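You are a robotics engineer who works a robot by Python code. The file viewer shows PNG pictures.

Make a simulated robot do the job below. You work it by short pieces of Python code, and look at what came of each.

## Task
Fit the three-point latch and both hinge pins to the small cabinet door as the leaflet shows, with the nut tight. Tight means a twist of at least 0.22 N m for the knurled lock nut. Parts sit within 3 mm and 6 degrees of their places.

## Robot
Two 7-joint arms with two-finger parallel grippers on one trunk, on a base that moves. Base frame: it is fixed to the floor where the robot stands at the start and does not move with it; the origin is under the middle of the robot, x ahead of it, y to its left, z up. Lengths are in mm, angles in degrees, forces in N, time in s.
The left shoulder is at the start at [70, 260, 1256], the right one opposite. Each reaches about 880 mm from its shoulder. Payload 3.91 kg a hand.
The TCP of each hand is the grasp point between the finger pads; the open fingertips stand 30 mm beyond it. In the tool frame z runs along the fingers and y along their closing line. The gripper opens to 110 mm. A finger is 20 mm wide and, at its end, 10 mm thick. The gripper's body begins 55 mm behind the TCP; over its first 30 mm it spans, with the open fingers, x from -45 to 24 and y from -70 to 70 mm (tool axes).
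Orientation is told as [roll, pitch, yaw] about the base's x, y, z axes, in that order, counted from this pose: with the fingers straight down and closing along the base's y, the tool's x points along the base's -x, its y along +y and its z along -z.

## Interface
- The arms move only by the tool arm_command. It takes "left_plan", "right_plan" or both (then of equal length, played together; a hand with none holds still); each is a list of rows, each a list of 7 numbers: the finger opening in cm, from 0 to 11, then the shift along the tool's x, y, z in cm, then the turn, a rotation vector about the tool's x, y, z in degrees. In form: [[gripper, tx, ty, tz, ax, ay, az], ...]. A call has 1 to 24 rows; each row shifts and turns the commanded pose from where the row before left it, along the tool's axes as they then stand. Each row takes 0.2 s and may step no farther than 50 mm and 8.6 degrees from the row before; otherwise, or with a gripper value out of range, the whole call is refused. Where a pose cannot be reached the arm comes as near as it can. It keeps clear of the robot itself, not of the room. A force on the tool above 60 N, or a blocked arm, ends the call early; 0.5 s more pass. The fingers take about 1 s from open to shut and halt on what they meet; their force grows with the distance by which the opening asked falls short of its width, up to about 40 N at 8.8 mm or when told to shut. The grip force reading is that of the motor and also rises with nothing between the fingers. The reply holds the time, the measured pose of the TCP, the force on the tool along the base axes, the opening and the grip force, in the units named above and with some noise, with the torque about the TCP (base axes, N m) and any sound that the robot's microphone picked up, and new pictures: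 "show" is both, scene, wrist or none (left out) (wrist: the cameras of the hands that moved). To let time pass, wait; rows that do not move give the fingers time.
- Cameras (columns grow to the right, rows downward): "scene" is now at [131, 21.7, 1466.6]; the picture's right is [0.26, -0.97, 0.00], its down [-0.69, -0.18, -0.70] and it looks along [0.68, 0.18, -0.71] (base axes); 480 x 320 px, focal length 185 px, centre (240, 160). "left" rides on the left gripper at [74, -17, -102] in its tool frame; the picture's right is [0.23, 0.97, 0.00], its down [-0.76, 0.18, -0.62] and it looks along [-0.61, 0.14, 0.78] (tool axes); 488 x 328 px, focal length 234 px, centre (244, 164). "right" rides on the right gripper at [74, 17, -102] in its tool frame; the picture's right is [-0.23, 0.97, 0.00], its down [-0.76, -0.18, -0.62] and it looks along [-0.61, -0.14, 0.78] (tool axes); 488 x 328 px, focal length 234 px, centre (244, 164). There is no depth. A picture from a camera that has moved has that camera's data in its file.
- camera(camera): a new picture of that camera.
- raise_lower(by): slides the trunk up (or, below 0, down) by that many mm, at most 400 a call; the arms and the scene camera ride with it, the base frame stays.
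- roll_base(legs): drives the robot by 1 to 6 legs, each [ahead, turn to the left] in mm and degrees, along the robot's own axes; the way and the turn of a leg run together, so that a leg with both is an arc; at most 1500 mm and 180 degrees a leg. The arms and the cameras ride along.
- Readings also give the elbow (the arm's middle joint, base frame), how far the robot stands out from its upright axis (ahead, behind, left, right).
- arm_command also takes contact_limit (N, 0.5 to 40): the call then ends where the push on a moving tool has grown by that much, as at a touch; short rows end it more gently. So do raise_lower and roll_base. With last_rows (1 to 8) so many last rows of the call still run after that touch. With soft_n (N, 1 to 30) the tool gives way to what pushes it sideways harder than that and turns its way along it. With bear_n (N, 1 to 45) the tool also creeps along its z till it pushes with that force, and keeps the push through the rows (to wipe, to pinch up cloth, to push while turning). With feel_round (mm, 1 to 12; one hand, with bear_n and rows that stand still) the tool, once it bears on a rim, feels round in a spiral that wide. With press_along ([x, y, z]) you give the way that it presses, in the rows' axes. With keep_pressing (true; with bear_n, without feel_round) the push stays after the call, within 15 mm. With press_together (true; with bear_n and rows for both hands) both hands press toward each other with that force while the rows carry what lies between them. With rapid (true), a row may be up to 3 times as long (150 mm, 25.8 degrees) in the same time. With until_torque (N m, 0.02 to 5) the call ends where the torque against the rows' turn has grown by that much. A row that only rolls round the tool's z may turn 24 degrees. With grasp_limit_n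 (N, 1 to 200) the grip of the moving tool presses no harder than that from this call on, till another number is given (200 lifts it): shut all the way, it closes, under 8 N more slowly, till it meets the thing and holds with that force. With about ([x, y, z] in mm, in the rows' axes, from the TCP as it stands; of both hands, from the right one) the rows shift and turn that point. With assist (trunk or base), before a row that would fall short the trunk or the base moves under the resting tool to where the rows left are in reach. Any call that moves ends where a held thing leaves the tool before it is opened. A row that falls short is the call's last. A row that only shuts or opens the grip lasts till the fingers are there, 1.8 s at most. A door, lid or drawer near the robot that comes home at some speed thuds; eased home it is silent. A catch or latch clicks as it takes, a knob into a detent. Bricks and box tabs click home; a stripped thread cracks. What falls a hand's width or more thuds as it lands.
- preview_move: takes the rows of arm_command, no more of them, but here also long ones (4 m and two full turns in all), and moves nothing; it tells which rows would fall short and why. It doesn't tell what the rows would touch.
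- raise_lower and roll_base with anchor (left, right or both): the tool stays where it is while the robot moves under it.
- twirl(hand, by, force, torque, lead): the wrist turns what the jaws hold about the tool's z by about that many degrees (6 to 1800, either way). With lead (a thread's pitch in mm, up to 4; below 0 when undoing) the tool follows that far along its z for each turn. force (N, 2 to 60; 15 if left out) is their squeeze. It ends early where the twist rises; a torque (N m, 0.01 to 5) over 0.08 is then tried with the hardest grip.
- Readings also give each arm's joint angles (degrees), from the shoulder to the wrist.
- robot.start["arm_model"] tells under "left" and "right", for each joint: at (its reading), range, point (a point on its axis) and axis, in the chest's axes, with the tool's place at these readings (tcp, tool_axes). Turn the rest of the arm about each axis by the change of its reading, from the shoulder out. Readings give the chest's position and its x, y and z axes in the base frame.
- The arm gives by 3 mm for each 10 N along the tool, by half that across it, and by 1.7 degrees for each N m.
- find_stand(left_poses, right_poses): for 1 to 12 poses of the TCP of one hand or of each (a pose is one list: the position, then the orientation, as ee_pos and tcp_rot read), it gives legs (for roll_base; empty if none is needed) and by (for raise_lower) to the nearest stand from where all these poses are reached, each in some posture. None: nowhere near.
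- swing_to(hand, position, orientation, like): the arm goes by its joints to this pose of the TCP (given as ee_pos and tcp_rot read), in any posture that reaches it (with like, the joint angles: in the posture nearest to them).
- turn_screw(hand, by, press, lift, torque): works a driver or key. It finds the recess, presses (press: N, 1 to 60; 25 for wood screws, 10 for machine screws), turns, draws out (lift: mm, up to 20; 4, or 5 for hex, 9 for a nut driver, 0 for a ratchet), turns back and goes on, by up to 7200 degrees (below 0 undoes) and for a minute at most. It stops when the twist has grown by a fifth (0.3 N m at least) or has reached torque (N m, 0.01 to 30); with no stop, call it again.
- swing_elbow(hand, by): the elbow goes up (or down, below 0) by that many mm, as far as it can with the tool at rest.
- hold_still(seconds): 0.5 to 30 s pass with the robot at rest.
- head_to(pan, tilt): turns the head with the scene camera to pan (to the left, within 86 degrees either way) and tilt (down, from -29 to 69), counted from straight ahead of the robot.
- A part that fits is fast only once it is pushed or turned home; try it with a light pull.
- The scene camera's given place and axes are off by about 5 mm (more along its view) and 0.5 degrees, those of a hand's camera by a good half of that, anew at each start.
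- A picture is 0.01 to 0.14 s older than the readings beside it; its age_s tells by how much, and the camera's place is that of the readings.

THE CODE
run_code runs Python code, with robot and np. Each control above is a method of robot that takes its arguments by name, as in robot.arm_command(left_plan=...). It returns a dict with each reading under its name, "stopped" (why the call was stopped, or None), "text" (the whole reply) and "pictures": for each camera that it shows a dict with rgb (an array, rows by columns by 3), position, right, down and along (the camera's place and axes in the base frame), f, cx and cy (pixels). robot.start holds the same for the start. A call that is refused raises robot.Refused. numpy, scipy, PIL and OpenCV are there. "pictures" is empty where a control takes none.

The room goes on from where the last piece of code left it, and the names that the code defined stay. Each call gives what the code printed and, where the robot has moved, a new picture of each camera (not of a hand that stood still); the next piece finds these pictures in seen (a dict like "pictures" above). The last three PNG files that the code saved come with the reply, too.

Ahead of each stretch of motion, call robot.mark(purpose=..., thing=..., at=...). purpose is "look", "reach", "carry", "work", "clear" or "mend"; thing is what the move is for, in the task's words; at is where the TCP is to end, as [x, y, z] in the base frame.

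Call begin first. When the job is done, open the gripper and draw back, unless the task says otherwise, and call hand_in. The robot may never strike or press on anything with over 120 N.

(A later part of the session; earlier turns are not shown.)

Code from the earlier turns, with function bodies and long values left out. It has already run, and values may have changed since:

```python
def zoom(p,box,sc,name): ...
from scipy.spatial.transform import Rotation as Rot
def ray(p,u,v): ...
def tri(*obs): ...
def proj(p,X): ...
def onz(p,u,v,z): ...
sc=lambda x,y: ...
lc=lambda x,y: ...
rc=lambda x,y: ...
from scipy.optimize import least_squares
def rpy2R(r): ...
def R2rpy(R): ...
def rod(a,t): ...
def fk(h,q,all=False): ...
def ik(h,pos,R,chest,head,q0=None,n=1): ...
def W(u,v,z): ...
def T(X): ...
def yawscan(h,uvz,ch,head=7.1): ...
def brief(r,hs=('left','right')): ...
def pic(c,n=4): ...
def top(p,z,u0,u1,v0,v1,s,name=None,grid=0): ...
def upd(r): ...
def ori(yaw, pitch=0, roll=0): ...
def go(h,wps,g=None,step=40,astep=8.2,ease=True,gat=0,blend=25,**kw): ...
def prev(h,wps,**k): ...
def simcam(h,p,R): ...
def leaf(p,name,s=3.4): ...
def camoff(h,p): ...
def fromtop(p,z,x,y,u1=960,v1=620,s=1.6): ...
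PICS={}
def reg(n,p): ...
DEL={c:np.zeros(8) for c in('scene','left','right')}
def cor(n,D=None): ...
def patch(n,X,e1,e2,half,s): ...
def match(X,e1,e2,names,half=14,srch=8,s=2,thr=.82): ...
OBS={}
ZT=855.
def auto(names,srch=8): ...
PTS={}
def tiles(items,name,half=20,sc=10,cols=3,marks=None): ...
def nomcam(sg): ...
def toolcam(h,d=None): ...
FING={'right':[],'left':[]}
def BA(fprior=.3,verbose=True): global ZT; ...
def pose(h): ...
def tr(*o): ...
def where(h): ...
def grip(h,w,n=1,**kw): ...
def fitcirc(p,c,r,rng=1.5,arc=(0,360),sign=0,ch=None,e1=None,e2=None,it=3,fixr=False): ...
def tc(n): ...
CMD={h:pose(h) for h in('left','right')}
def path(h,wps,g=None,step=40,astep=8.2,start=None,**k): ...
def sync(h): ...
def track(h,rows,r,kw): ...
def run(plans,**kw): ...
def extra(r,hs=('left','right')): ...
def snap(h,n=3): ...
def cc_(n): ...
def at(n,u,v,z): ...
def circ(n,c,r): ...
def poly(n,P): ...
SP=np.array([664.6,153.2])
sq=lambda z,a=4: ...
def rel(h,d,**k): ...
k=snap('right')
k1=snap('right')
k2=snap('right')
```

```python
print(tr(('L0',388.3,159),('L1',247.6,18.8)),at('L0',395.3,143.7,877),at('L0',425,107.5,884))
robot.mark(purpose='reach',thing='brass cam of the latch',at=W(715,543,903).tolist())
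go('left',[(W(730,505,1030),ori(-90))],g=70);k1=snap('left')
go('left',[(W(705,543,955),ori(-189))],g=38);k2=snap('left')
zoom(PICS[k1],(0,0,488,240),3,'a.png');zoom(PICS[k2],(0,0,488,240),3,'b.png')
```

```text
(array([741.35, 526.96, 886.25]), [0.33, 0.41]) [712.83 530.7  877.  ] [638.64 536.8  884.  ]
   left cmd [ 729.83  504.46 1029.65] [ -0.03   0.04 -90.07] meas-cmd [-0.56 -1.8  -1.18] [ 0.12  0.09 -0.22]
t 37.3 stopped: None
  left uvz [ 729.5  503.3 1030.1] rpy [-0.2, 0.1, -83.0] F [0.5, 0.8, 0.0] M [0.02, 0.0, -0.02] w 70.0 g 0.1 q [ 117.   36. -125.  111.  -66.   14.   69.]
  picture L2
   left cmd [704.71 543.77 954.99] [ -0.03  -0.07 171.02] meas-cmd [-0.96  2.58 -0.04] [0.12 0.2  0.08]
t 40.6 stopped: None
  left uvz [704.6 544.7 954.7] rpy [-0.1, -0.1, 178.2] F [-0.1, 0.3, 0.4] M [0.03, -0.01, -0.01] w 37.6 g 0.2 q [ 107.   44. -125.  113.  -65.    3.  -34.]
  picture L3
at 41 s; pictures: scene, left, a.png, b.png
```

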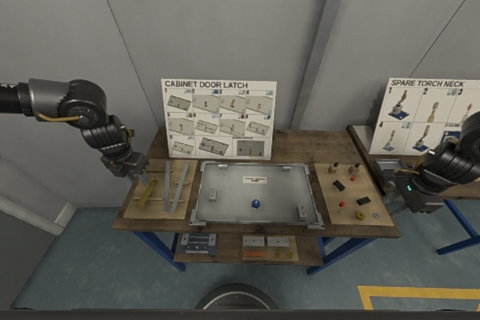

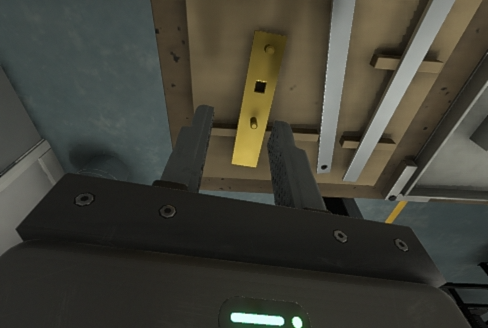

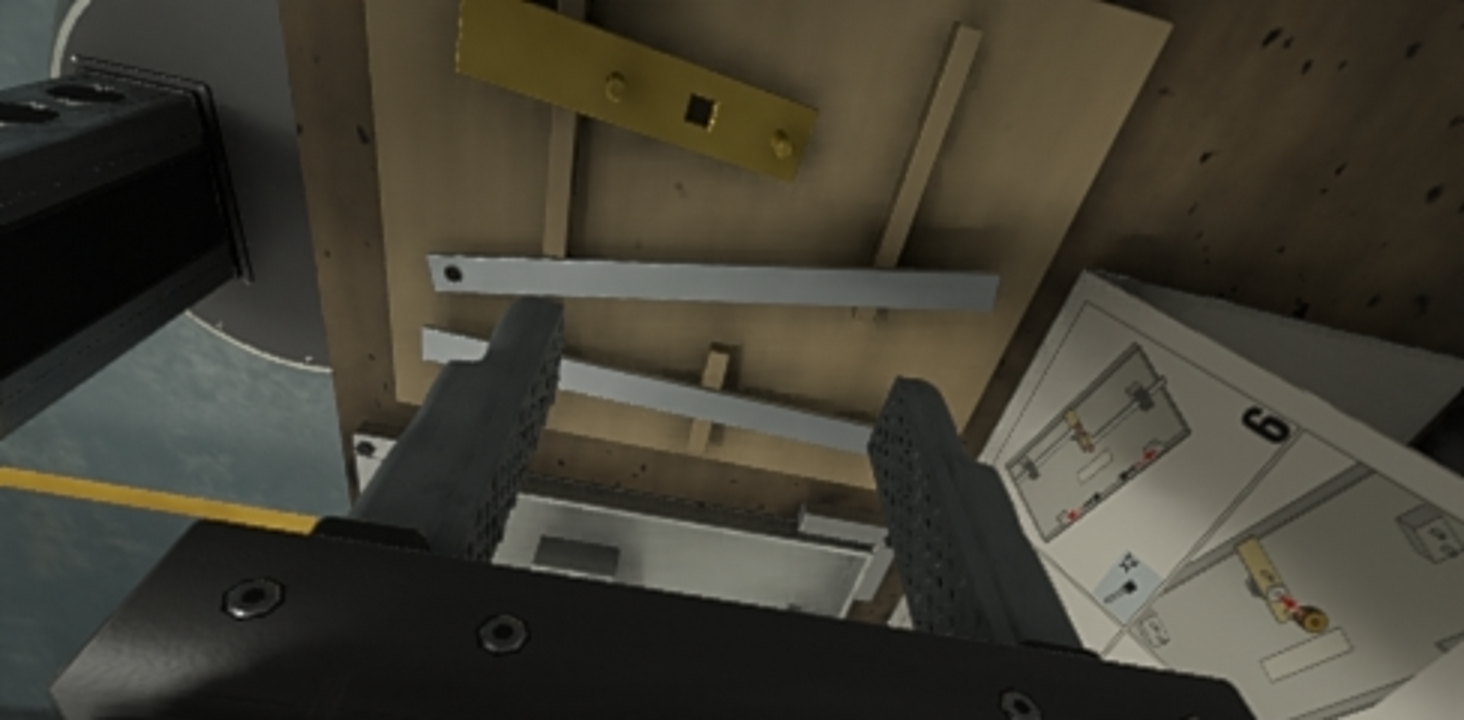

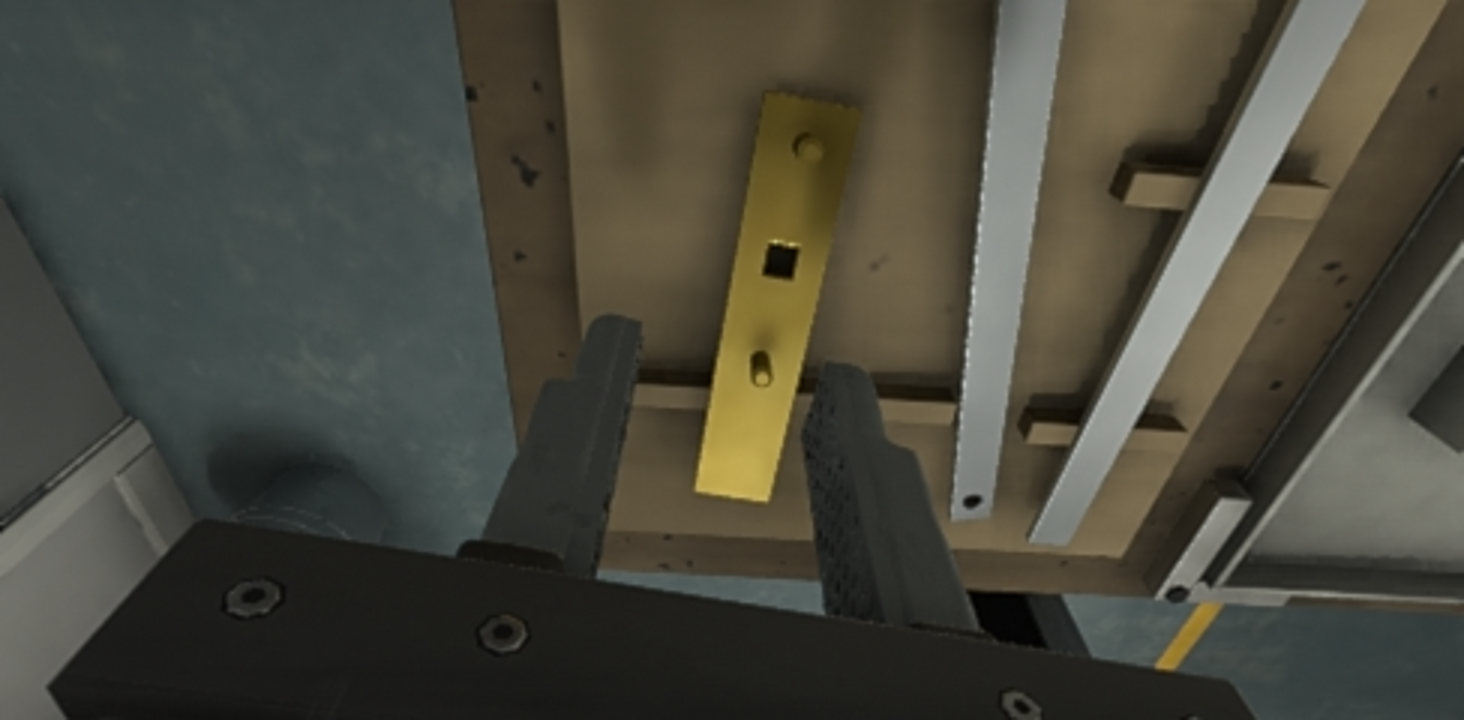

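```python
tiles([('L1',148,106),('L2',183,111),('L3',209,117),('L1',325,143),('L2',298,138),('L3',276,134)],'a.png',half=22,sc=11)
tiles([('L3',270,45),('L3',259,95),('L3',247,150),('L2',262,47),('L2',225,35),('L2',165,24)],'b.png',half=22,sc=11)
```

```text
at 41 s; pictures: a.png, b.png
```

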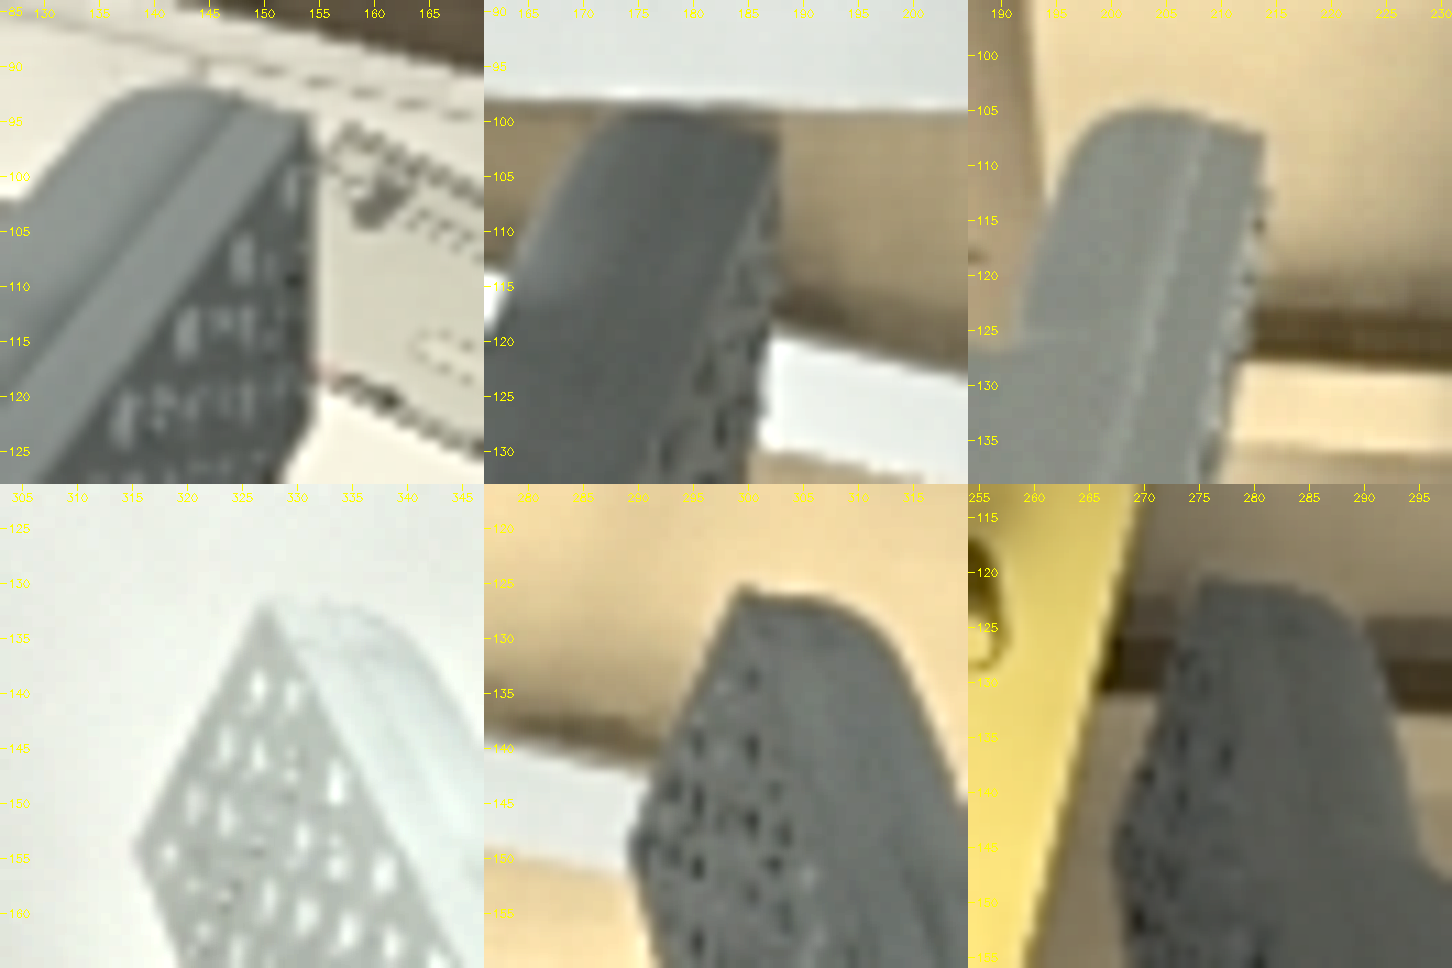

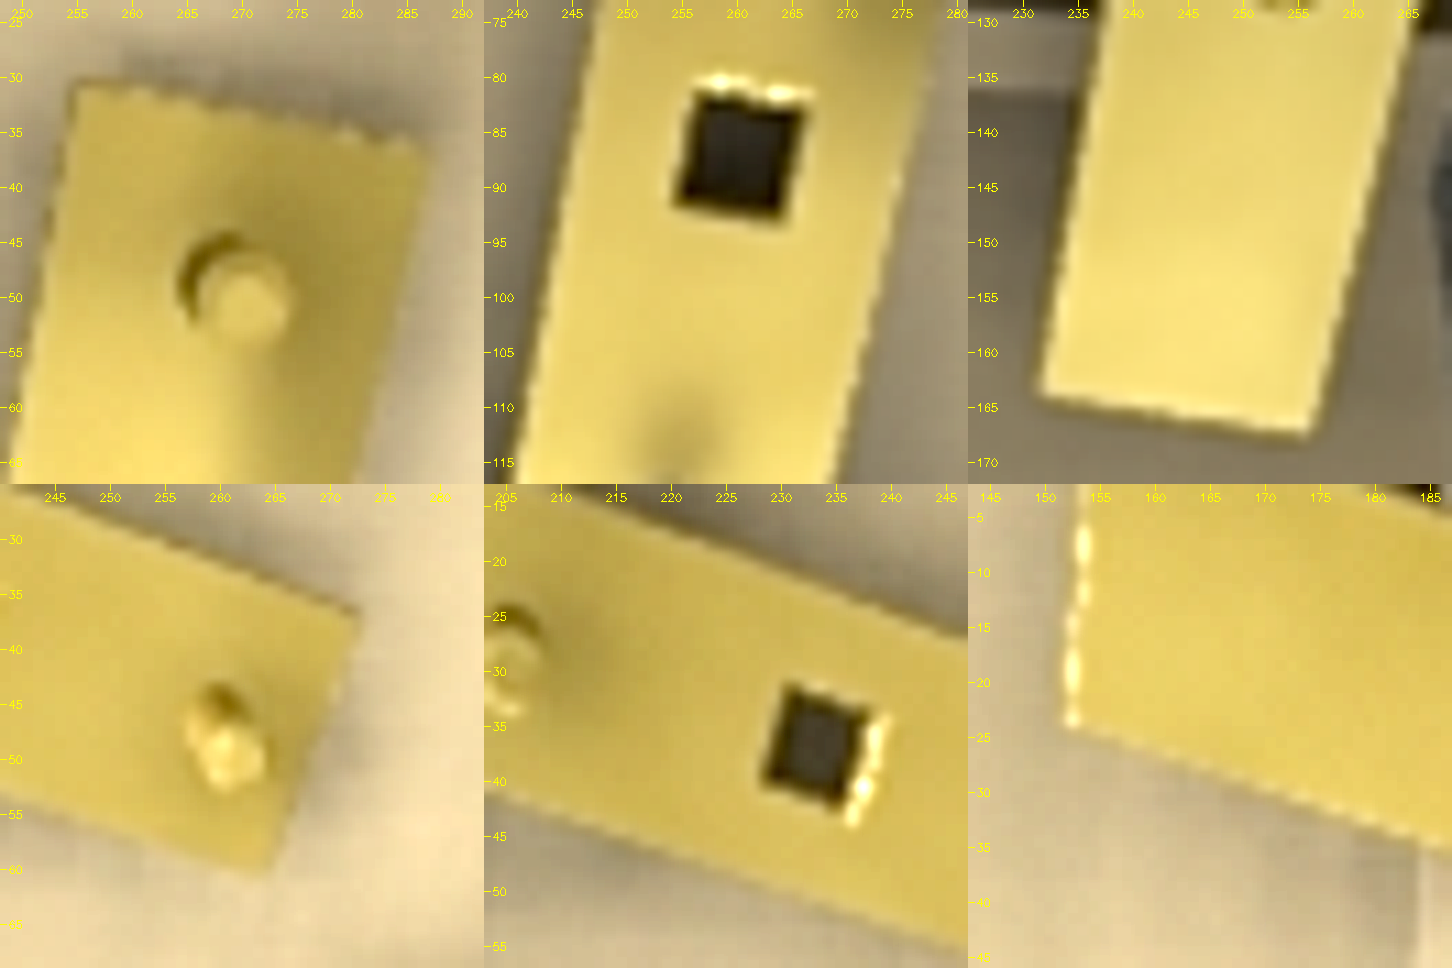

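```python
FING['left']=[]
for w,c in [(109.9,[(154.1,94.0),(154.5,123.5),(327.2,131.2),(314.6,154.4)]),(70.0,[(188,101.2),(185.7,131),(299.3,124.7),(288.7,149.3)]),(37.6,[(214.2,106.8),None,(275.5,119.9),(266.8,145.3)])]:
    for (x,y),q in zip([(1,-1),(-1,-1),(1,1),(-1,1)],c):
        if q:FING['left'].append((x,y*(w/2+.6),q))
OBS['camFL']=[('L3',254.9,29.7),('L2',273.1,36.4),('L1',253.6,27.2)]
OBS['camFR']=[('L3',287.2,36.8),('L2',264.4,60.8),('L1',237,20.4),('L0',376.6,157.4)]
OBS['camNL']=[('L3',231.6,163.8),('L0',433,108.7)]
OBS['camNR']=[('L3',256.2,167.5),('L2',151.8,23.9),('L0',419,106.5)]
OBS['camH']=[('L3',260.3,86.7),('L2',233.8,37.3),('L0',395.3,143.7)]
OBS['camPF']=[('L3',270.4,50.7),('L2',260.8,49.6),('L1',247.6,18.3),('L0',388.3,159)]
OBS['camPN']=[('L3',254.2,125.5),('L2',205,30.5),('L0',409.7,135.8)]
OBS['rodBH']=[('L3',972.5/3,501/3),('L2',453/3,273.5/3),('L0',1121/3,286/3)]
OBS['scrNL']=[('L3',1177/3,593/3),('L2',366/3,448/3),('L0',972/3,187/3)]
OBS['lbrdFL']=[('L2',1173/3,22/3),('L1',488-168-221/4,328-80-573/4)]
OBS['rodBFL']=[('L2',999/3,275/3),('L1',488-168-415/4,328-80-666/4)]
OBS['rodBFR']=[('L2',993/3,311/3),('L1',488-168-451/4,328-80-666/4)]
OBS['washer'].append(('R13',100+593/4,359/4));OBS['nut'].append(('R13',100+454/4,14/4))
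DP={}
def cor(n,D=None,dp=None):
    p=PICS[n];d=(D or DEL)[p['cam']].copy();d[:6]+=DP.get(n,np.zeros(6)) if dp is None else dp;A=np.array([p['right'],p['down'],p['along']]).T
    B=A@Rot.from_rotvec(np.radians(d[3:6])).as_matrix()
    return dict(rgb=p['rgb'],position=p['position']+A@d[:3],right=B[:,0],down=B[:,1],along=B[:,2],f=p['f']*(1+d[6]/100),cx=p['cx'],cy=p['cy'])
def BA(fprior=.15,verbose=True,only=None):
    global ZT
    cams=list(DEL);keys=list(OBS);names=sorted({o[0] for k in keys for o in OBS[k]})
    ip=np.array([i for i,k in enumerate(keys) for o in OBS[k]]);ic=np.array([names.index(o[0]) for k in keys for o in OBS[k]]);uv=np.array([o[1:] for k in keys for o in OBS[k]],float)
    tab=np.array([k[:2]=='t_' for k in keys]);wt=np.array([{'t_':.8,'l_':.5}.get(keys[i][:2],1.) for i in ip])
    A0=np.array([[PICS[n][k] for k in('right','down','along')] for n in names]);O0=np.array([PICS[n]['position'] for n in names]);ci=np.array([cams.index(PICS[n]['cam']) for n in names]);F0=np.array([PICS[n]['f'] for n in names]);c0=np.array([[PICS[n]['cx'],PICS[n]['cy']] for n in names])[ic]
    def f(x,ret=False):
        DD=x[:24].reshape(3,8);dp=x[25:].reshape(-1,6);d6=DD[ci,:6]+dp
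        O=(O0+np.einsum('ni,nij->nj',d6[:,:3],A0))[ic];A=(Rot.from_rotvec(np.radians(d6[:,3:])).as_matrix().transpose(0,2,1)@A0)[ic];F=(F0*(1+DD[ci,6]/100))[ic]
        d=np.einsum('ni,nij->nj',np.c_[(uv-c0)/F[:,None],np.ones(len(F))],A);d/=np.linalg.norm(d,axis=1)[:,None]
        w=(F/((O[:,2]-870)/np.maximum(-d[:,2],.4)))**2
        M=(np.eye(3)-d[:,:,None]*d[:,None,:])*w[:,None,None];AA=np.zeros((len(keys),3,3));bb=np.zeros((len(keys),3))
        np.add.at(AA,ip,M);np.add.at(bb,ip,np.einsum('nij,nj->ni',M,O));AA[tab,2,2]+=100;bb[tab,2]+=100*x[24]
        X=np.linalg.solve(AA,bb[...,None])[...,0];q=np.einsum('nij,nj->ni',A,X[ip]-O);e=c0+F[:,None]*q[:,:2]/q[:,2:]-uv
        if ret:return X,e
        pr=np.concatenate([DD[i]/(np.array([3,3,3,.3,.3,.3,fprior,1])*(1.8 if c=='scene' else 1))*.3 for i,c in enumerate(cams)])
        fg=[(dp/[.8,.8,.8,.1,.1,.1]*.3).ravel()]+[(proj(toolcam(h,DD[cams.index(h)]),np.array([[a*9.85,b,30] for a,b,c in FING[h]]))-np.array([c for a,b,c in FING[h]])).ravel()*.6 for h in FING if FING[h]]
        n2=(e**2).sum(1)/.25+1e-9
        return np.concatenate([(e*(wt*np.sqrt(np.log1p(n2)/n2))[:,None]).ravel(),pr]+fg)
    r=least_squares(f,np.r_[np.concatenate([DEL[c] for c in cams]),ZT,np.concatenate([DP.get(n,np.zeros(6)) for n in names])],x_scale='jac',max_nfev=20)
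    for i,c in enumerate(cams):DEL[c]=r.x[8*i:8*i+8]
    for i,n in enumerate(names):DP[n]=r.x[25+6*i:31+6*i]
    ZT=r.x[24];X,e=f(r.x,True);sd=np.sqrt(np.diag(np.linalg.pinv(r.jac.T@r.jac)))*.3
    for i,c in enumerate(cams):print(c,DEL[c][:7],'sd',sd[8*i:8*i+7])
    print('ZT %.2f'%ZT,sd[24].round(2),'npts',len(keys),{n:(int((ic==i).sum()),round(float(np.median(np.linalg.norm(e[ic==i],axis=1))),2)) for i,n in enumerate(names) if (ic==i).any()})
    for i,k in enumerate(keys):
        PTS[k]=X[i]
        if verbose and k[:2] not in('t_','l_') and (only is None or k.startswith(only)):print(k,T(X[i]),np.linalg.norm(e[ip==i],axis=1))
BA(verbose=False);auto([n for n in PICS if n[0]!='S'],5);BA()
print(toolcam('left')['position'],toolcam('right')['position'])
print({n:d.round(2).tolist() for n,d in DP.items()})
print(np.array([onz(toolcam('left'),*q,30)-[a*9.85,b,30] for a,b,q in FING['left']]).T)
```

```text
scene [ 2.   -2.99  0.16  0.31  0.2  -0.21  0.  ] sd [4.4  4.32 5.13 0.39 0.38 0.5  0.27]
left [ 1.42  0.51 -2.01 -0.17 -0.02 -0.03 -0.06] sd [0.29 0.37 0.4  0.13 0.09 0.08 0.14]
right [-0.93 -2.08  3.78  0.01 -0.26 -0.08  0.08] sd [0.2  0.23 0.36 0.08 0.07 0.06 0.12]
ZT 860.81 0.55 npts 158 {'L0': (21, 0.27), 'L1': (26, 0.07), 'L2': (11, 0.23), 'L3': (9, 0.16), 'R0': (18, 0.24), 'R1': (111, 0.1), 'R13': (2, 0.11), 'R2': (88, 0.08), 'R4': (31, 0.1), 'R5': (42, 0.12), 'R6': (34, 0.12), 'R7': (22, 0.14), 'R8': (5, 0.16), 'S1': (1, 0.04)}
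scene [ 2.   -3.01  0.17  0.32  0.2  -0.21  0.  ] sd [4.4  4.32 5.13 0.39 0.38 0.5  0.27]
left [ 1.29  0.13 -2.11 -0.32  0.02 -0.01 -0.07] sd [0.27 0.31 0.4  0.11 0.09 0.07 0.14]
right [-0.93 -2.12  3.75 -0.01 -0.26 -0.08  0.09] sd [0.2  0.22 0.36 0.08 0.07 0.06 0.12]
ZT 860.84 0.52 npts 170 {'L0': (17, 0.25), 'L1': (36, 0.11), 'L2': (34, 0.2), 'L3': (10, 0.18), 'R0': (13, 0.26), 'R1': (108, 0.09), 'R10': (2, 0.61), 'R11': (1, 0.11), 'R12': (1, 0.09), 'R13': (2, 0.11), 'R2': (88, 0.08), 'R4': (33, 0.11), 'R5': (36, 0.1), 'R6': (34, 0.1), 'R7': (25, 0.19), 'R8': (7, 0.16), 'R9': (2, 0.56), 'S1': (1, 0.04)}
scrNR [593.54 -53.24 874.8 ] [0.2  0.15 0.14 0.22 0.42 0.04]
scrFR [847.72 -51.8  874.23] [0.22 0.36]
brdFL [853.59 -87.79 868.65] [0.07 0.07 0.11]
brdNL [604.28 -89.14 869.35] [0.11 0.47 0.89 0.47]
ring [ 798.   -112.94  874.14] [0.14 0.1  0.15 0.36 0.07]
nut [ 627.27 -180.54  890.11] [0.23 0.05 0.38 0.07 0.12]
washer [ 635.33 -243.33  873.71] [0.14 0.36 0.29 0.1 ]
sptip [664.33 153.47 897.13] [0.26 0.7  0.78 0.38]
house [664.27 153.53 874.31] [0.02 0.16 0.16 0.08]
knR [815.79  45.08 887.13] [0.13 0.16]
lblNR [755.11 109.2  863.29] [0.17 0.19 0.25 0.26]
lblFR [785.45 109.36 863.27] [0.28 0.1  0.51 0.1 ]
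camFL [752.19 539.1  869.26] [0.15 0.32 0.19]
camFR [749.85 515.57 871.11] [0.19 0.22 0.16 0.3 ]
camNL [639.7  550.26 883.  ] [0.02 0.08]
camNR [638.03 526.15 884.02] [0.31 0.2  0.64]
camH [713.95 530.89 875.49] [0.06 0.14 0.14]
camPF [742.39 527.81 883.66] [0.26 0.44 0.25 0.23]
camPN [687.38 533.46 890.89] [0.16 0.33 0.41]
rodBH [632.65 454.19 870.87] [0.21 0.3  0.12]
scrNL [592.65 360.94 870.46] [0.17 0.4  0.25]
lbrdFL [854.46 587.68 866.4 ] [0.03 0.02]
rodBFL [831.06 504.23 882.19] [0.06 0.05]
rodBFR [833.72 491.7  884.87] [0.14 0.2 ]
[  75.38  -16.32 -104.03] [ 73.45  16.24 -98.04]
{'L0': [-0.74, 0.62, -1.76, 0.02, -0.07, -0.08], 'L1': [-0.34, 0.46, -0.13, -0.07, -0.03, 0.01], 'L2': [-0.01, -0.27, -0.19, -0.03, 0.04, -0.05], 'L3': [1.04, -0.54, -0.09, 0.04, 0.07, -0.0], 'R0': [-0.24, 0.28, 0.16, -0.01, -0.05, 0.03], 'R1': [-0.32, -0.2, 0.91, 0.0, -0.08, 0.04], 'R13': [-1.33, 0.43, -0.11, -0.02, -0.05, -0.03], 'R2': [0.28, -0.5, -0.91, 0.06, -0.01, -0.05], 'R4': [-0.0, 0.3, 0.14, -0.04, 0.03, -0.0], 'R5': [0.56, -0.21, 0.68, 0.04, -0.03, 0.12], 'R6': [0.41, -0.87, 0.02, 0.02, 0.08, -0.04], 'R7': [0.02, -1.31, 0.16, 0.04, 0.02, 0.03], 'R8': [-0.43, -0.42, -0.86, 0.01, 0.0, 0.03], 'S1': [0.04, -0.07, 0.0, 0.01, 0.01, -0.01], 'R10': [-0.69, -0.17, -0.2, 0.0, -0.05, 0.01], 'R11': [0.38, 0.26, 0.05, -0.02, 0.02, -0.01], 'R12': [0.17, -0.29, -0.16, 0.02, 0.02, -0.02], 'R9': [0.32, -0.08, 0.14, 0.01, 0.02, -0.0]}
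[[ 0.16 -0.33  0.06  0.14  0.2  -1.38  0.42  0.14  0.2   0.22 -0.11]
 [-0.14 -0.01 -0.08 -0.34 -0.17  0.05  0.11  0.14 -0.4   0.23  0.45]
 [ 0.    0.    0.    0.    0.    0.    0.    0.    0.    0.    0.  ]]
at 41 s; pictures: none, as the robot has not moved
```

```python
def tocmd(n,X):
    a,b=cor(n),cc_(n);A=np.array([a['right'],a['down'],a['along']]);B=np.array([b['right'],b['down'],b['along']])
    return b['position']+(np.array(X)-a['position'])@A.T@B
def totool(n,X):
    p,R=PICS[n]['cmd'];return (tocmd(n,X)-p)@R
Fm=tocmd('L3',(PTS['camFL']+PTS['camFR'])/2);Nm=tocmd('L3',(PTS['camNL']+PTS['camNR'])/2);H=tocmd('L3',PTS['camH'])
ax=T(Fm-Nm);ax/=np.linalg.norm(ax);yaw=np.degrees(np.arctan2(ax[1],ax[0]));pit=-np.degrees(np.arcsin(ax[2]));print(T(H),yaw,pit)
Rg=ori(yaw-180,pit);pg=H-Rg@[19,0,23.5];print(T(pg),T(Rg[:,0]),ax)
go('left',[(pg-Rg[:,2]*18,Rg),(pg,Rg)],step=14,blend=8);k=snap('left')
def camrect(n,hx,hy,z,a=0,pt=0):
    Rr=rod([0,0,1],a)@rod([0,1,0],pt);f=lambda P:proj(tc(n),np.array(P,float)@Rr.T+[hx,hy,z])
    return [f([(37.5,12,0),(37.5,-12,0),(-76,-12,0),(-76,12,0),(37.5,12,0)]),f([(4.4,4.4,0),(4.4,-4.4,0),(-4.4,-4.4,0),(-4.4,4.4,0),(4.4,4.4,0)]),f([28,0,-12]),f([-28,0,-12])]
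tiles([(k,245,125,camrect(k,19,0,23.5))],'a.png',half=90,sc=6,cols=1)
```

```text
[714.07 530.19 875.87] -5.641649677104505 6.64810919709246
[698.   531.78 901.41] [ 0.99 -0.1  -0.12] [ 0.99 -0.1  -0.12]
   left cmd [697.79 531.83 901.91] [  0.07  -6.56 174.36] meas-cmd [-0.68  0.17  1.66] [-0.25 -0.27  0.02]
t 42.2 stopped: None
  left uvz [697.3 531.7 903.3] rpy [0.2, -6.4, -178.4] F [0.3, -0.1, 0.2] M [0.02, 0.0, 0.02] w 37.6 g 0.1 q [  99.   39. -125.  106.  -63.    5.  -32.]
  picture L4
at 42 s; pictures: scene, left, a.png
```

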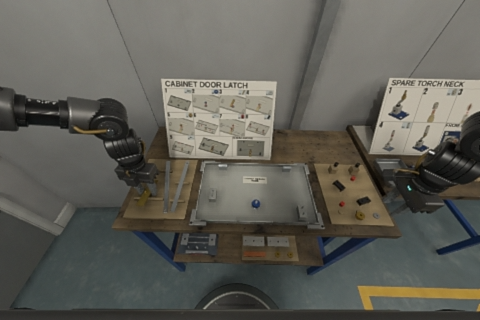

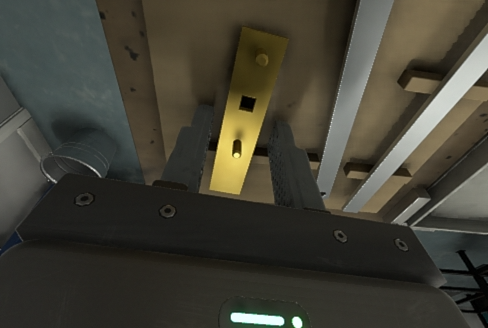

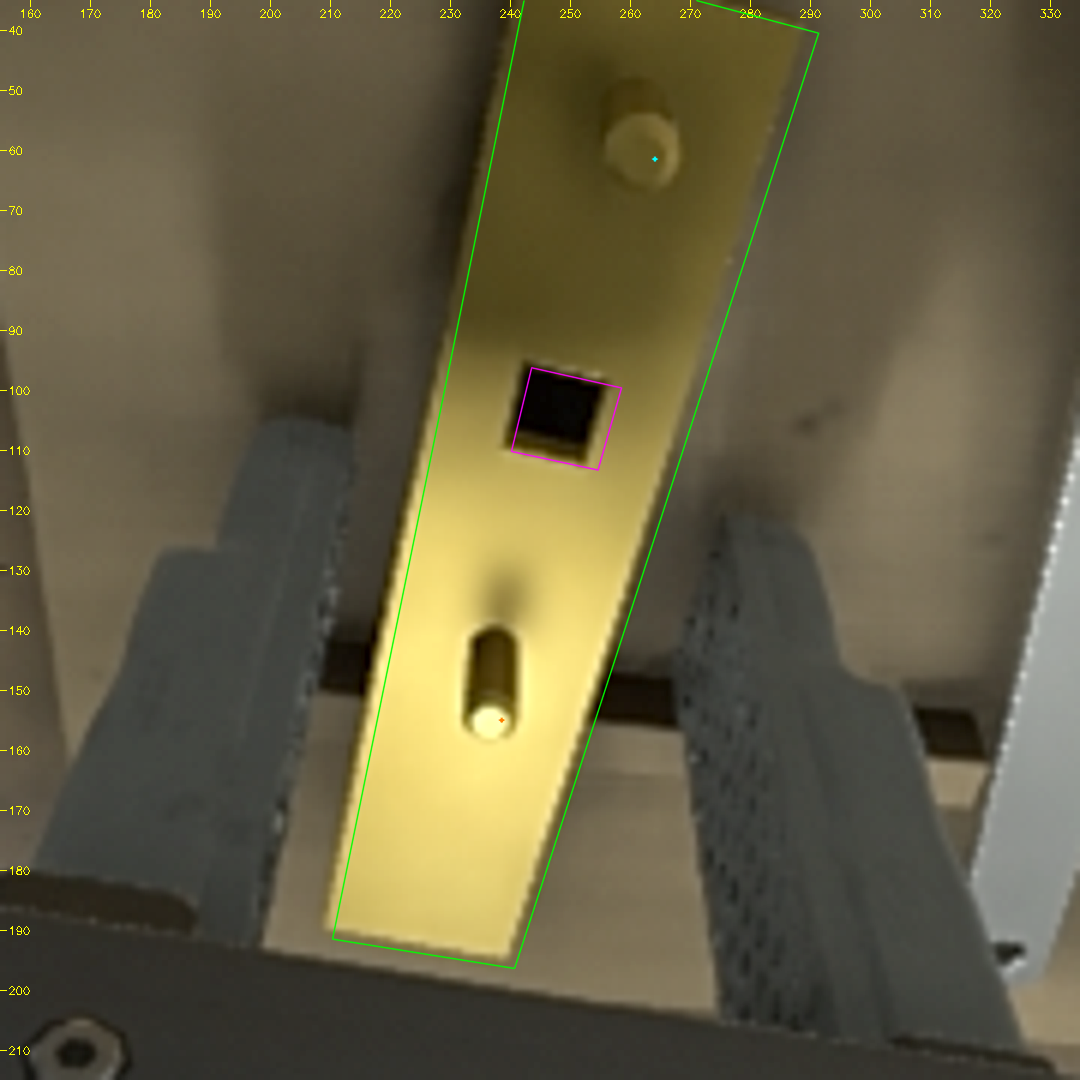

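```python
grip('left',0,grasp_limit_n=200)
robot.mark(purpose='carry',thing='brass cam of the latch',at=W(645,153.5,909).tolist())
go('left',[(W(697,530,960),None),(W(650,260,955),ori(-179.8)),(W(645,178,934),None)],blend=30);k=snap('left')
tiles([(k,255,115,camrect(k,19.4,0,24)+[circ(k,(*SP,881),13),circ(k,(*SP,897.2),3)])],'a.png',half=95,sc=6,cols=1)
```

```text
left cmd [697.79 531.83 901.91] [  0.07  -6.56 174.36] meas-cmd [-0.23  0.09  1.01] [-0.18 -0.16 -0.  ]
t 42.9 stopped: None
  left uvz [697.5 531.7 903.2] rpy [0.2, -6.5, -178.4] F [0.3, 1.1, -0.5] M [0.0, 0.03, 0.0] w 23.1 g 39.5 q [  99.   39. -125.  106.  -63.    5.  -33.]
   > left_mean force: [0.03, 0.16, 0.13]
   left cmd [644.97 177.75 933.67] [  -0.02   -0.09 -179.85] meas-cmd [-0.11 -0.84 -1.11] [ 0.06  0.31 -0.18]
t 45.8 stopped: None
  left uvz [645.3 176.7 933.5] rpy [-0.2, -0.3, -172.9] F [-0.3, 0.3, -1.0] M [0.0, 0.02, -0.01] w 23.1 g 40.0 q [  98.   -8. -111.  101.  -67.    4.   17.]
  picture L5
at 46 s; pictures: scene, left, a.png
```

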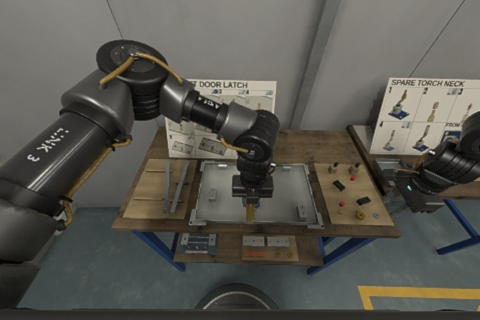

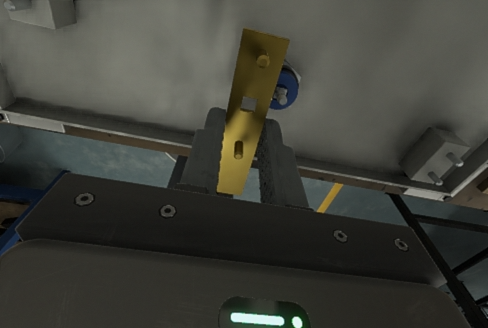

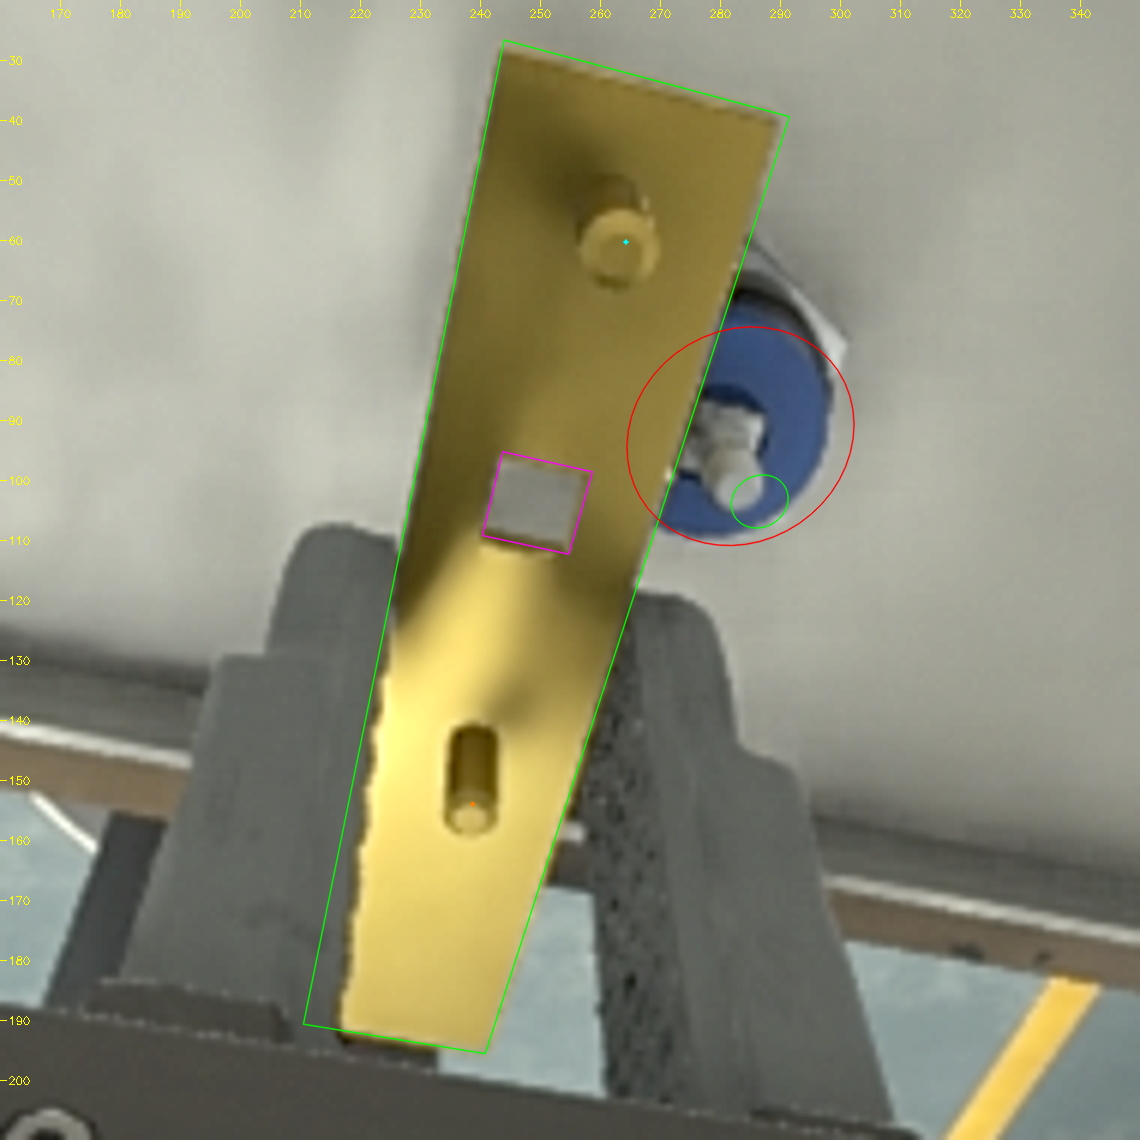

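```python
def pnp(n,P,uv,x0,wy=0):
    P=np.array(P,float);c=tc(n)
    f=lambda x:np.r_[(proj(c,P@Rot.from_rotvec(np.radians(x[3:])).as_matrix().T+x[:3])-uv).ravel(),x[3]*3,wy*x[1]]
    r=least_squares(f,x0);print('pnp',r.x,'res',np.abs(r.fun).max().round(2));return r.x
x=pnp('L5',[(37.5,-11.9,0),(37.5,11.9,0),(27.9,0,-12),(-27.9,0,-12),(0,0,0),(-76,11.9,0)],np.array([(243.6,27.8),(290.3,40.6),(263,61.6),(238.5,156.2),(248.8,104.2),(240.6,195.6)]),[19,0,24,0,0,0])
tp=at('L5',282.9,101.0,897.2);print(tp)
for z in(879,881,883):
    q=fitcirc(cc_('L5'),W(tp[0],tp[1],z),13,sign=1,arc=(190,285),ch=[1,0,0]);print(T(q[0]),q[1:])
Rc=ori(-179.8);hole=np.array([x[0],x[1],0]);pt=W(tp[0],tp[1],931)-Rc@hole;print(T(pt))
go('left',[(pt,Rc),(pt-[0,0,13],None)],step=7,blend=3,contact_limit=4);k=snap('left')
tiles([(k,249,104,camrect(k,*x[:3])+[circ(k,(tp[0],tp[1],897.2),3)]),(k,249,104)],'a.png',half=30,sc=11,cols=2)
```

```text
pnp [19.03 -0.26 23.19  0.    0.45 -0.23] res 1.25
[665.7  156.03 897.2 ]
[664.07 155.94 879.  ] (13.31, 0.03)
[664.78 156.42 881.  ] (13.14, 0.03)
[665.5  156.91 883.  ] (12.98, 0.04)
[646.67 155.7  931.  ]
   left cmd [646.17 155.67 918.17] [  -0.05    0.02 -179.84] meas-cmd [-1.67 -0.1   0.56] [ 0.17 -0.07 -0.12]
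t 47.7 stopped: None
  left uvz [646.2 154.2 919.3] rpy [-0.3, 0.2, -172.8] F [-0.1, -0.2, -1.4] M [0.01, 0.01, -0.03] w 23.1 g 40.0 q [  96.  -12. -112.   96.  -67.    3.   16.]
  picture L6
at 48 s; pictures: scene, left, a.png
```

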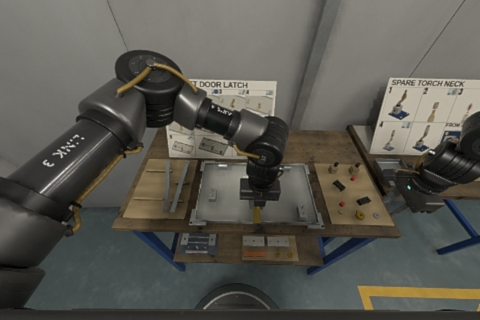

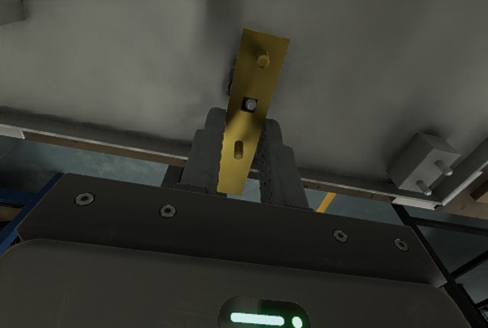

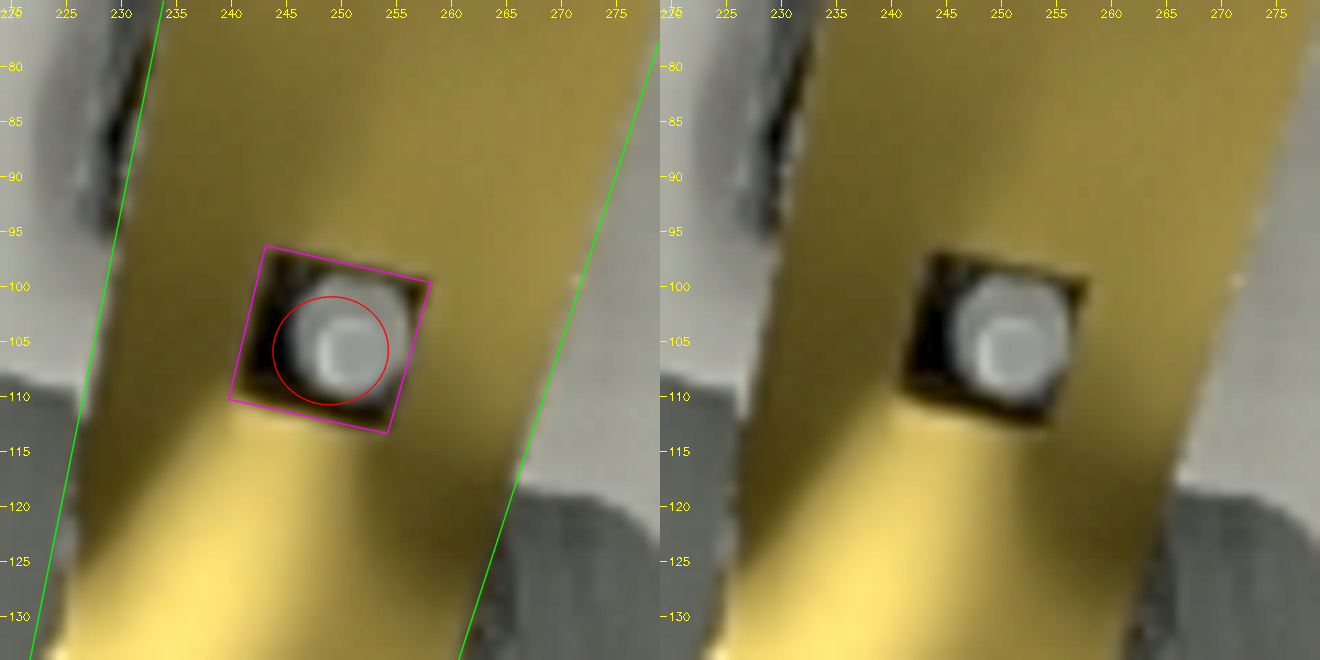

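```python
tp=at('L6',251.1,106.0,897.2);hh=T(CMD['left'][0]+CMD['left'][1]@x[:3]);print(tp,hh)
p0=CMD['left'][0]+W(.35,tp[1]-hh[1],0)
r=go('left',[(p0-[0,0,3],None),(p0-[0,0,14],None)],step=1.6,ease=False,blend=1,contact_limit=4);k=snap('left')
tiles([(k,249,104,camrect(k,*x[:3])+[circ(k,(tp[0],tp[1],897.2),3)]),(k,249,104)],'a.png',half=30,sc=11,cols=2)
```

```text
[665.92 154.86 897.2 ] [665.21 156.   894.99]
   left cmd [646.52 154.52 910.32] [  -0.05    0.02 -179.84] meas-cmd [-0.48  0.5   0.  ] [-0.05 -0.04 -0.13]
t 49.7 stopped: stopped in row 7 (left hand): the force on the tool changed by as much as was asked; the commanded pose now lies on the row's line, as far along as the tool got
  left uvz [646.5 155.  912.6] rpy [0.0, 0.0, -172.9] F [0.2, -2.3, -2.0] M [-0.08, 0.01, -0.03] w 23.1 g 39.8 q [  95.  -12. -112.   96.  -66.    2.   16.]
  picture L7
at 50 s; pictures: scene, left, a.png
```

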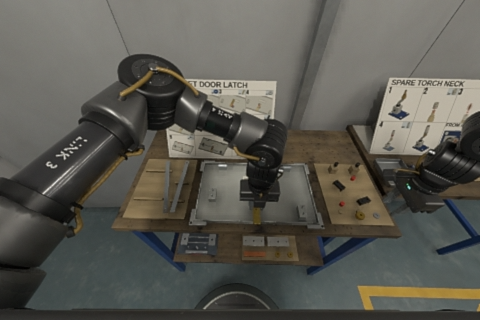

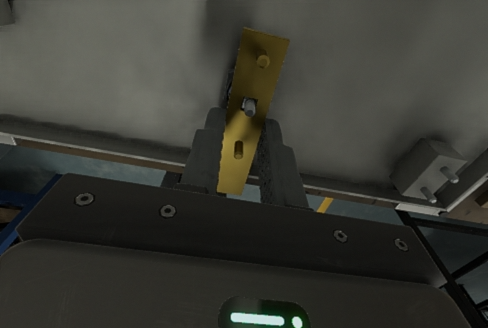

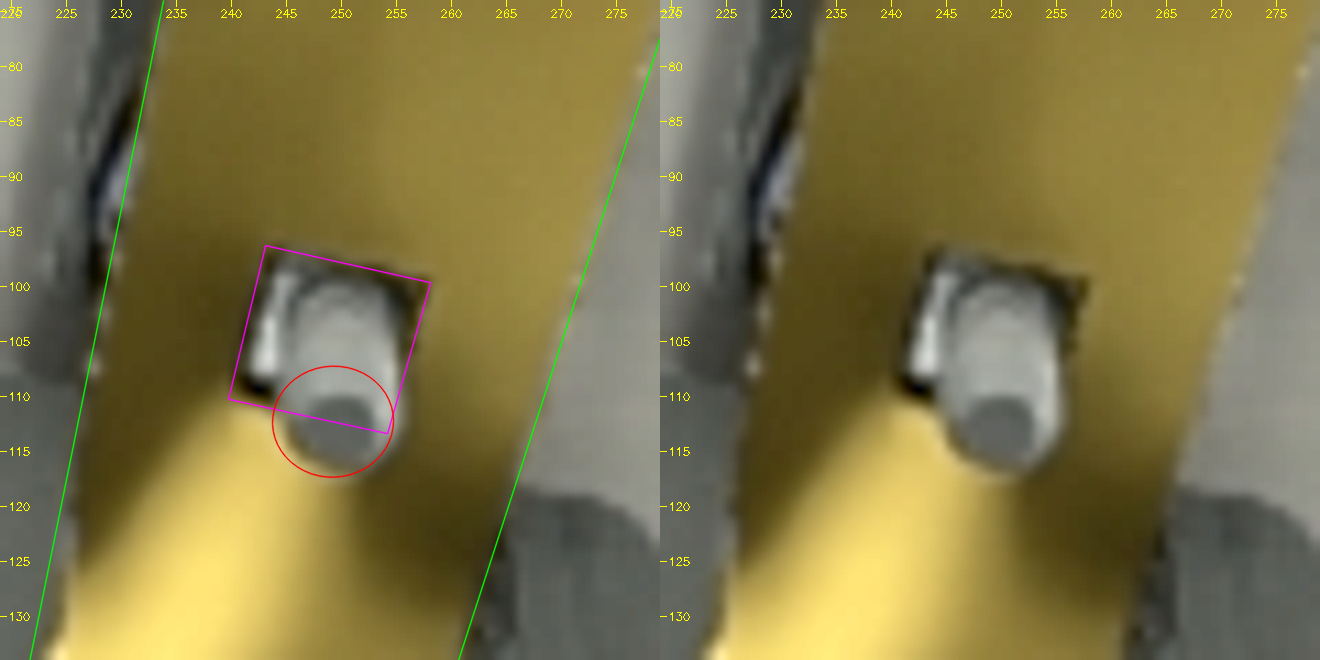

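```python
robot.mark(purpose='work',thing='brass cam of the latch',at=W(646.5,154,907.5).tolist())
rel('left',(0,-.7,0),ease=False)
r=run({'left':[[0,0,0,0,0,0,0]]*4},bear_n=5,feel_round=1.5);k=snap('left')
tiles([(k,249,104,camrect(k,*x[:3])+[circ(k,(tp[0],tp[1],897.2),3)]),(k,249,104)],'a.png',half=30,sc=11,cols=2)
```

```text
left cmd [646.44 154.15 910.21] [  -0.08    0.04 -179.85] meas-cmd [-0.26  1.1  -0.36] [ 0.08 -0.05 -0.06]
t 50.1 stopped: None
  left uvz [646.7 154.9 912.3] rpy [-0.2, 0.1, -172.7] F [1.2, -1.9, 0.2] M [0.01, -0.02, -0.02] w 23.1 g 40.2 q [  95.  -12. -112.   96.  -66.    2.   16.]
   left cmd [646.38 154.18 908.3 ] [  -0.18    0.19 -179.87] meas-cmd [-0.06  0.02 -1.91] [ 0.1  -0.15 -0.01]
t 67.3 stopped: None
  left uvz [647.7 153.1 909.3] rpy [-0.2, 0.0, -172.7] F [-1.7, 1.3, 4.7] M [0.07, -0.08, -0.02] w 23.1 g 39.8 q [  93.  -12. -111.   95.  -68.    2.   15.]
   > left_mean force: [-1.18, -0.38, 4.05]
   > the left tool went since the first touch: [0.2, -0.1, 0.0]
  picture L8
at 67 s; pictures: scene, a.png
```

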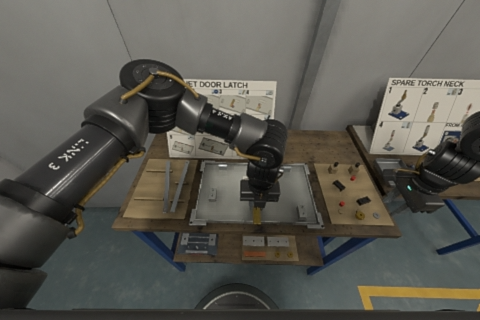

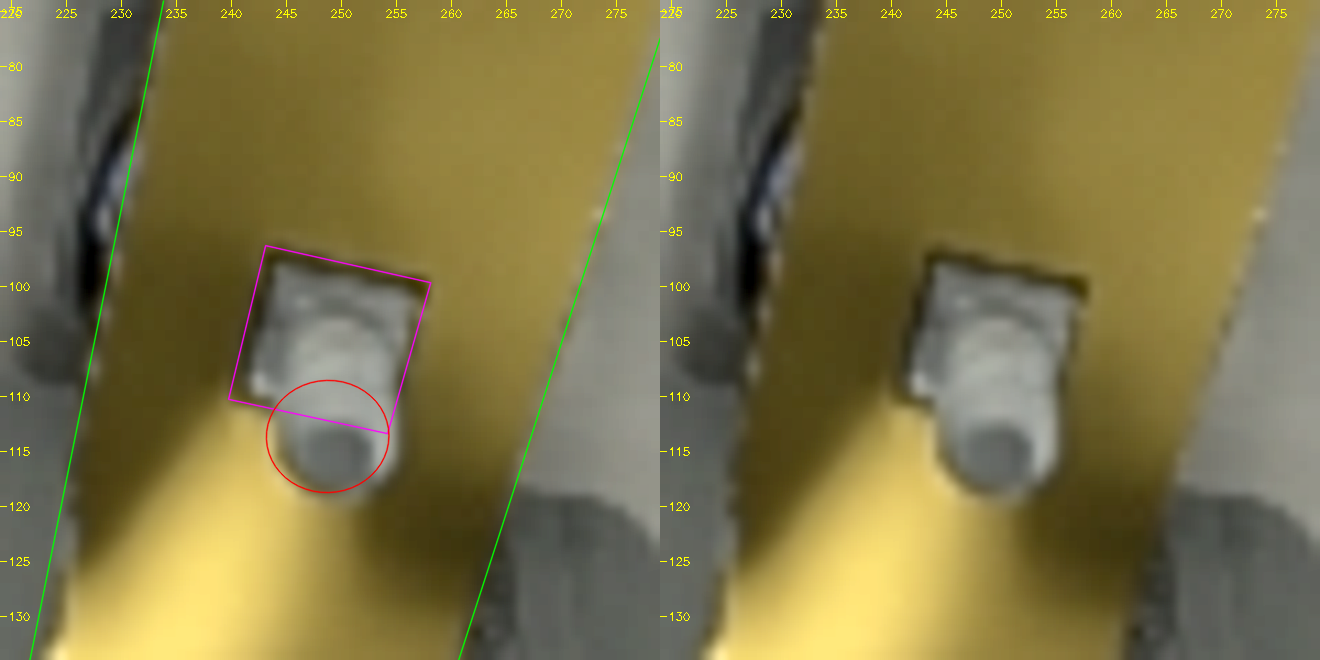

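```python
robot.mark(purpose='clear',thing='brass cam of the latch',at=W(650,190,965).tolist())
grip('left',34)
go('left',[(W(646.4,154.2,950),None),(W(655,195,968),None)],blend=15);k1=snap('left')
a=at('L1',488-168-643/4,328-80-735/4,880.5);b=at('L3',1048/3,544/3,880.5);print(a,b)
robot.mark(purpose='reach',thing='first latch rod',at=W(785,428,904).tolist())
go('left',[(W(780,a[1]+1,955),ori(-181))],g=30);k2=snap('left')
zoom(PICS[k1],(0,0,488,240),3,'a.png');zoom(PICS[k2],(0,0,488,240),3,'b.png')
```

```text
left cmd [646.38 154.18 908.3 ] [  -0.18    0.19 -179.87] meas-cmd [ 0.05 -0.37  0.03] [ 0.02 -0.05  0.01]
t 69.3 stopped: None
  left uvz [647.9 152.8 909.3] rpy [-0.2, 0.1, -172.7] F [-0.9, 0.3, 0.5] M [-0.01, 0.02, 0.02] w 33.9 g 0.0 q [  93.  -12. -111.   95.  -68.    1.   15.]
   > left_mean force: [-0.36, 0.23, -0.23]
   left cmd [655.6  194.85 967.56] [  -0.2     0.16 -179.83] meas-cmd [ 2.   -0.49 -1.48] [0.06 0.11 0.13]
t 70.8 stopped: None
  left uvz [657.3 194.6 967.4] rpy [-0.2, 0.1, -172.7] F [-0.9, -0.3, -0.2] M [0.02, 0.04, 0.0] w 33.9 g 0.1 q [ 102.   -5. -109.  104.  -68.    7.   17.]
  picture L9
[828.1  421.88 880.5 ] [623.18 426.56 880.5 ]
   left cmd [779.82 422.85 953.86] [  0.13   0.01 179.05] meas-cmd [-0.6  -0.1  -3.81] [-0.44 -0.02  0.17]
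t 72.8 stopped: None
  left uvz [779.7 422.2 951.2] rpy [0.3, 0.0, -173.8] F [-0.1, 0.3, 0.4] M [-0.04, -0.01, -0.01] w 29.9 g 0.1 q [ 103.   23. -122.   95.  -62.   10.  -20.]
  picture L10
at 73 s; pictures: scene, left, a.png, b.png
```

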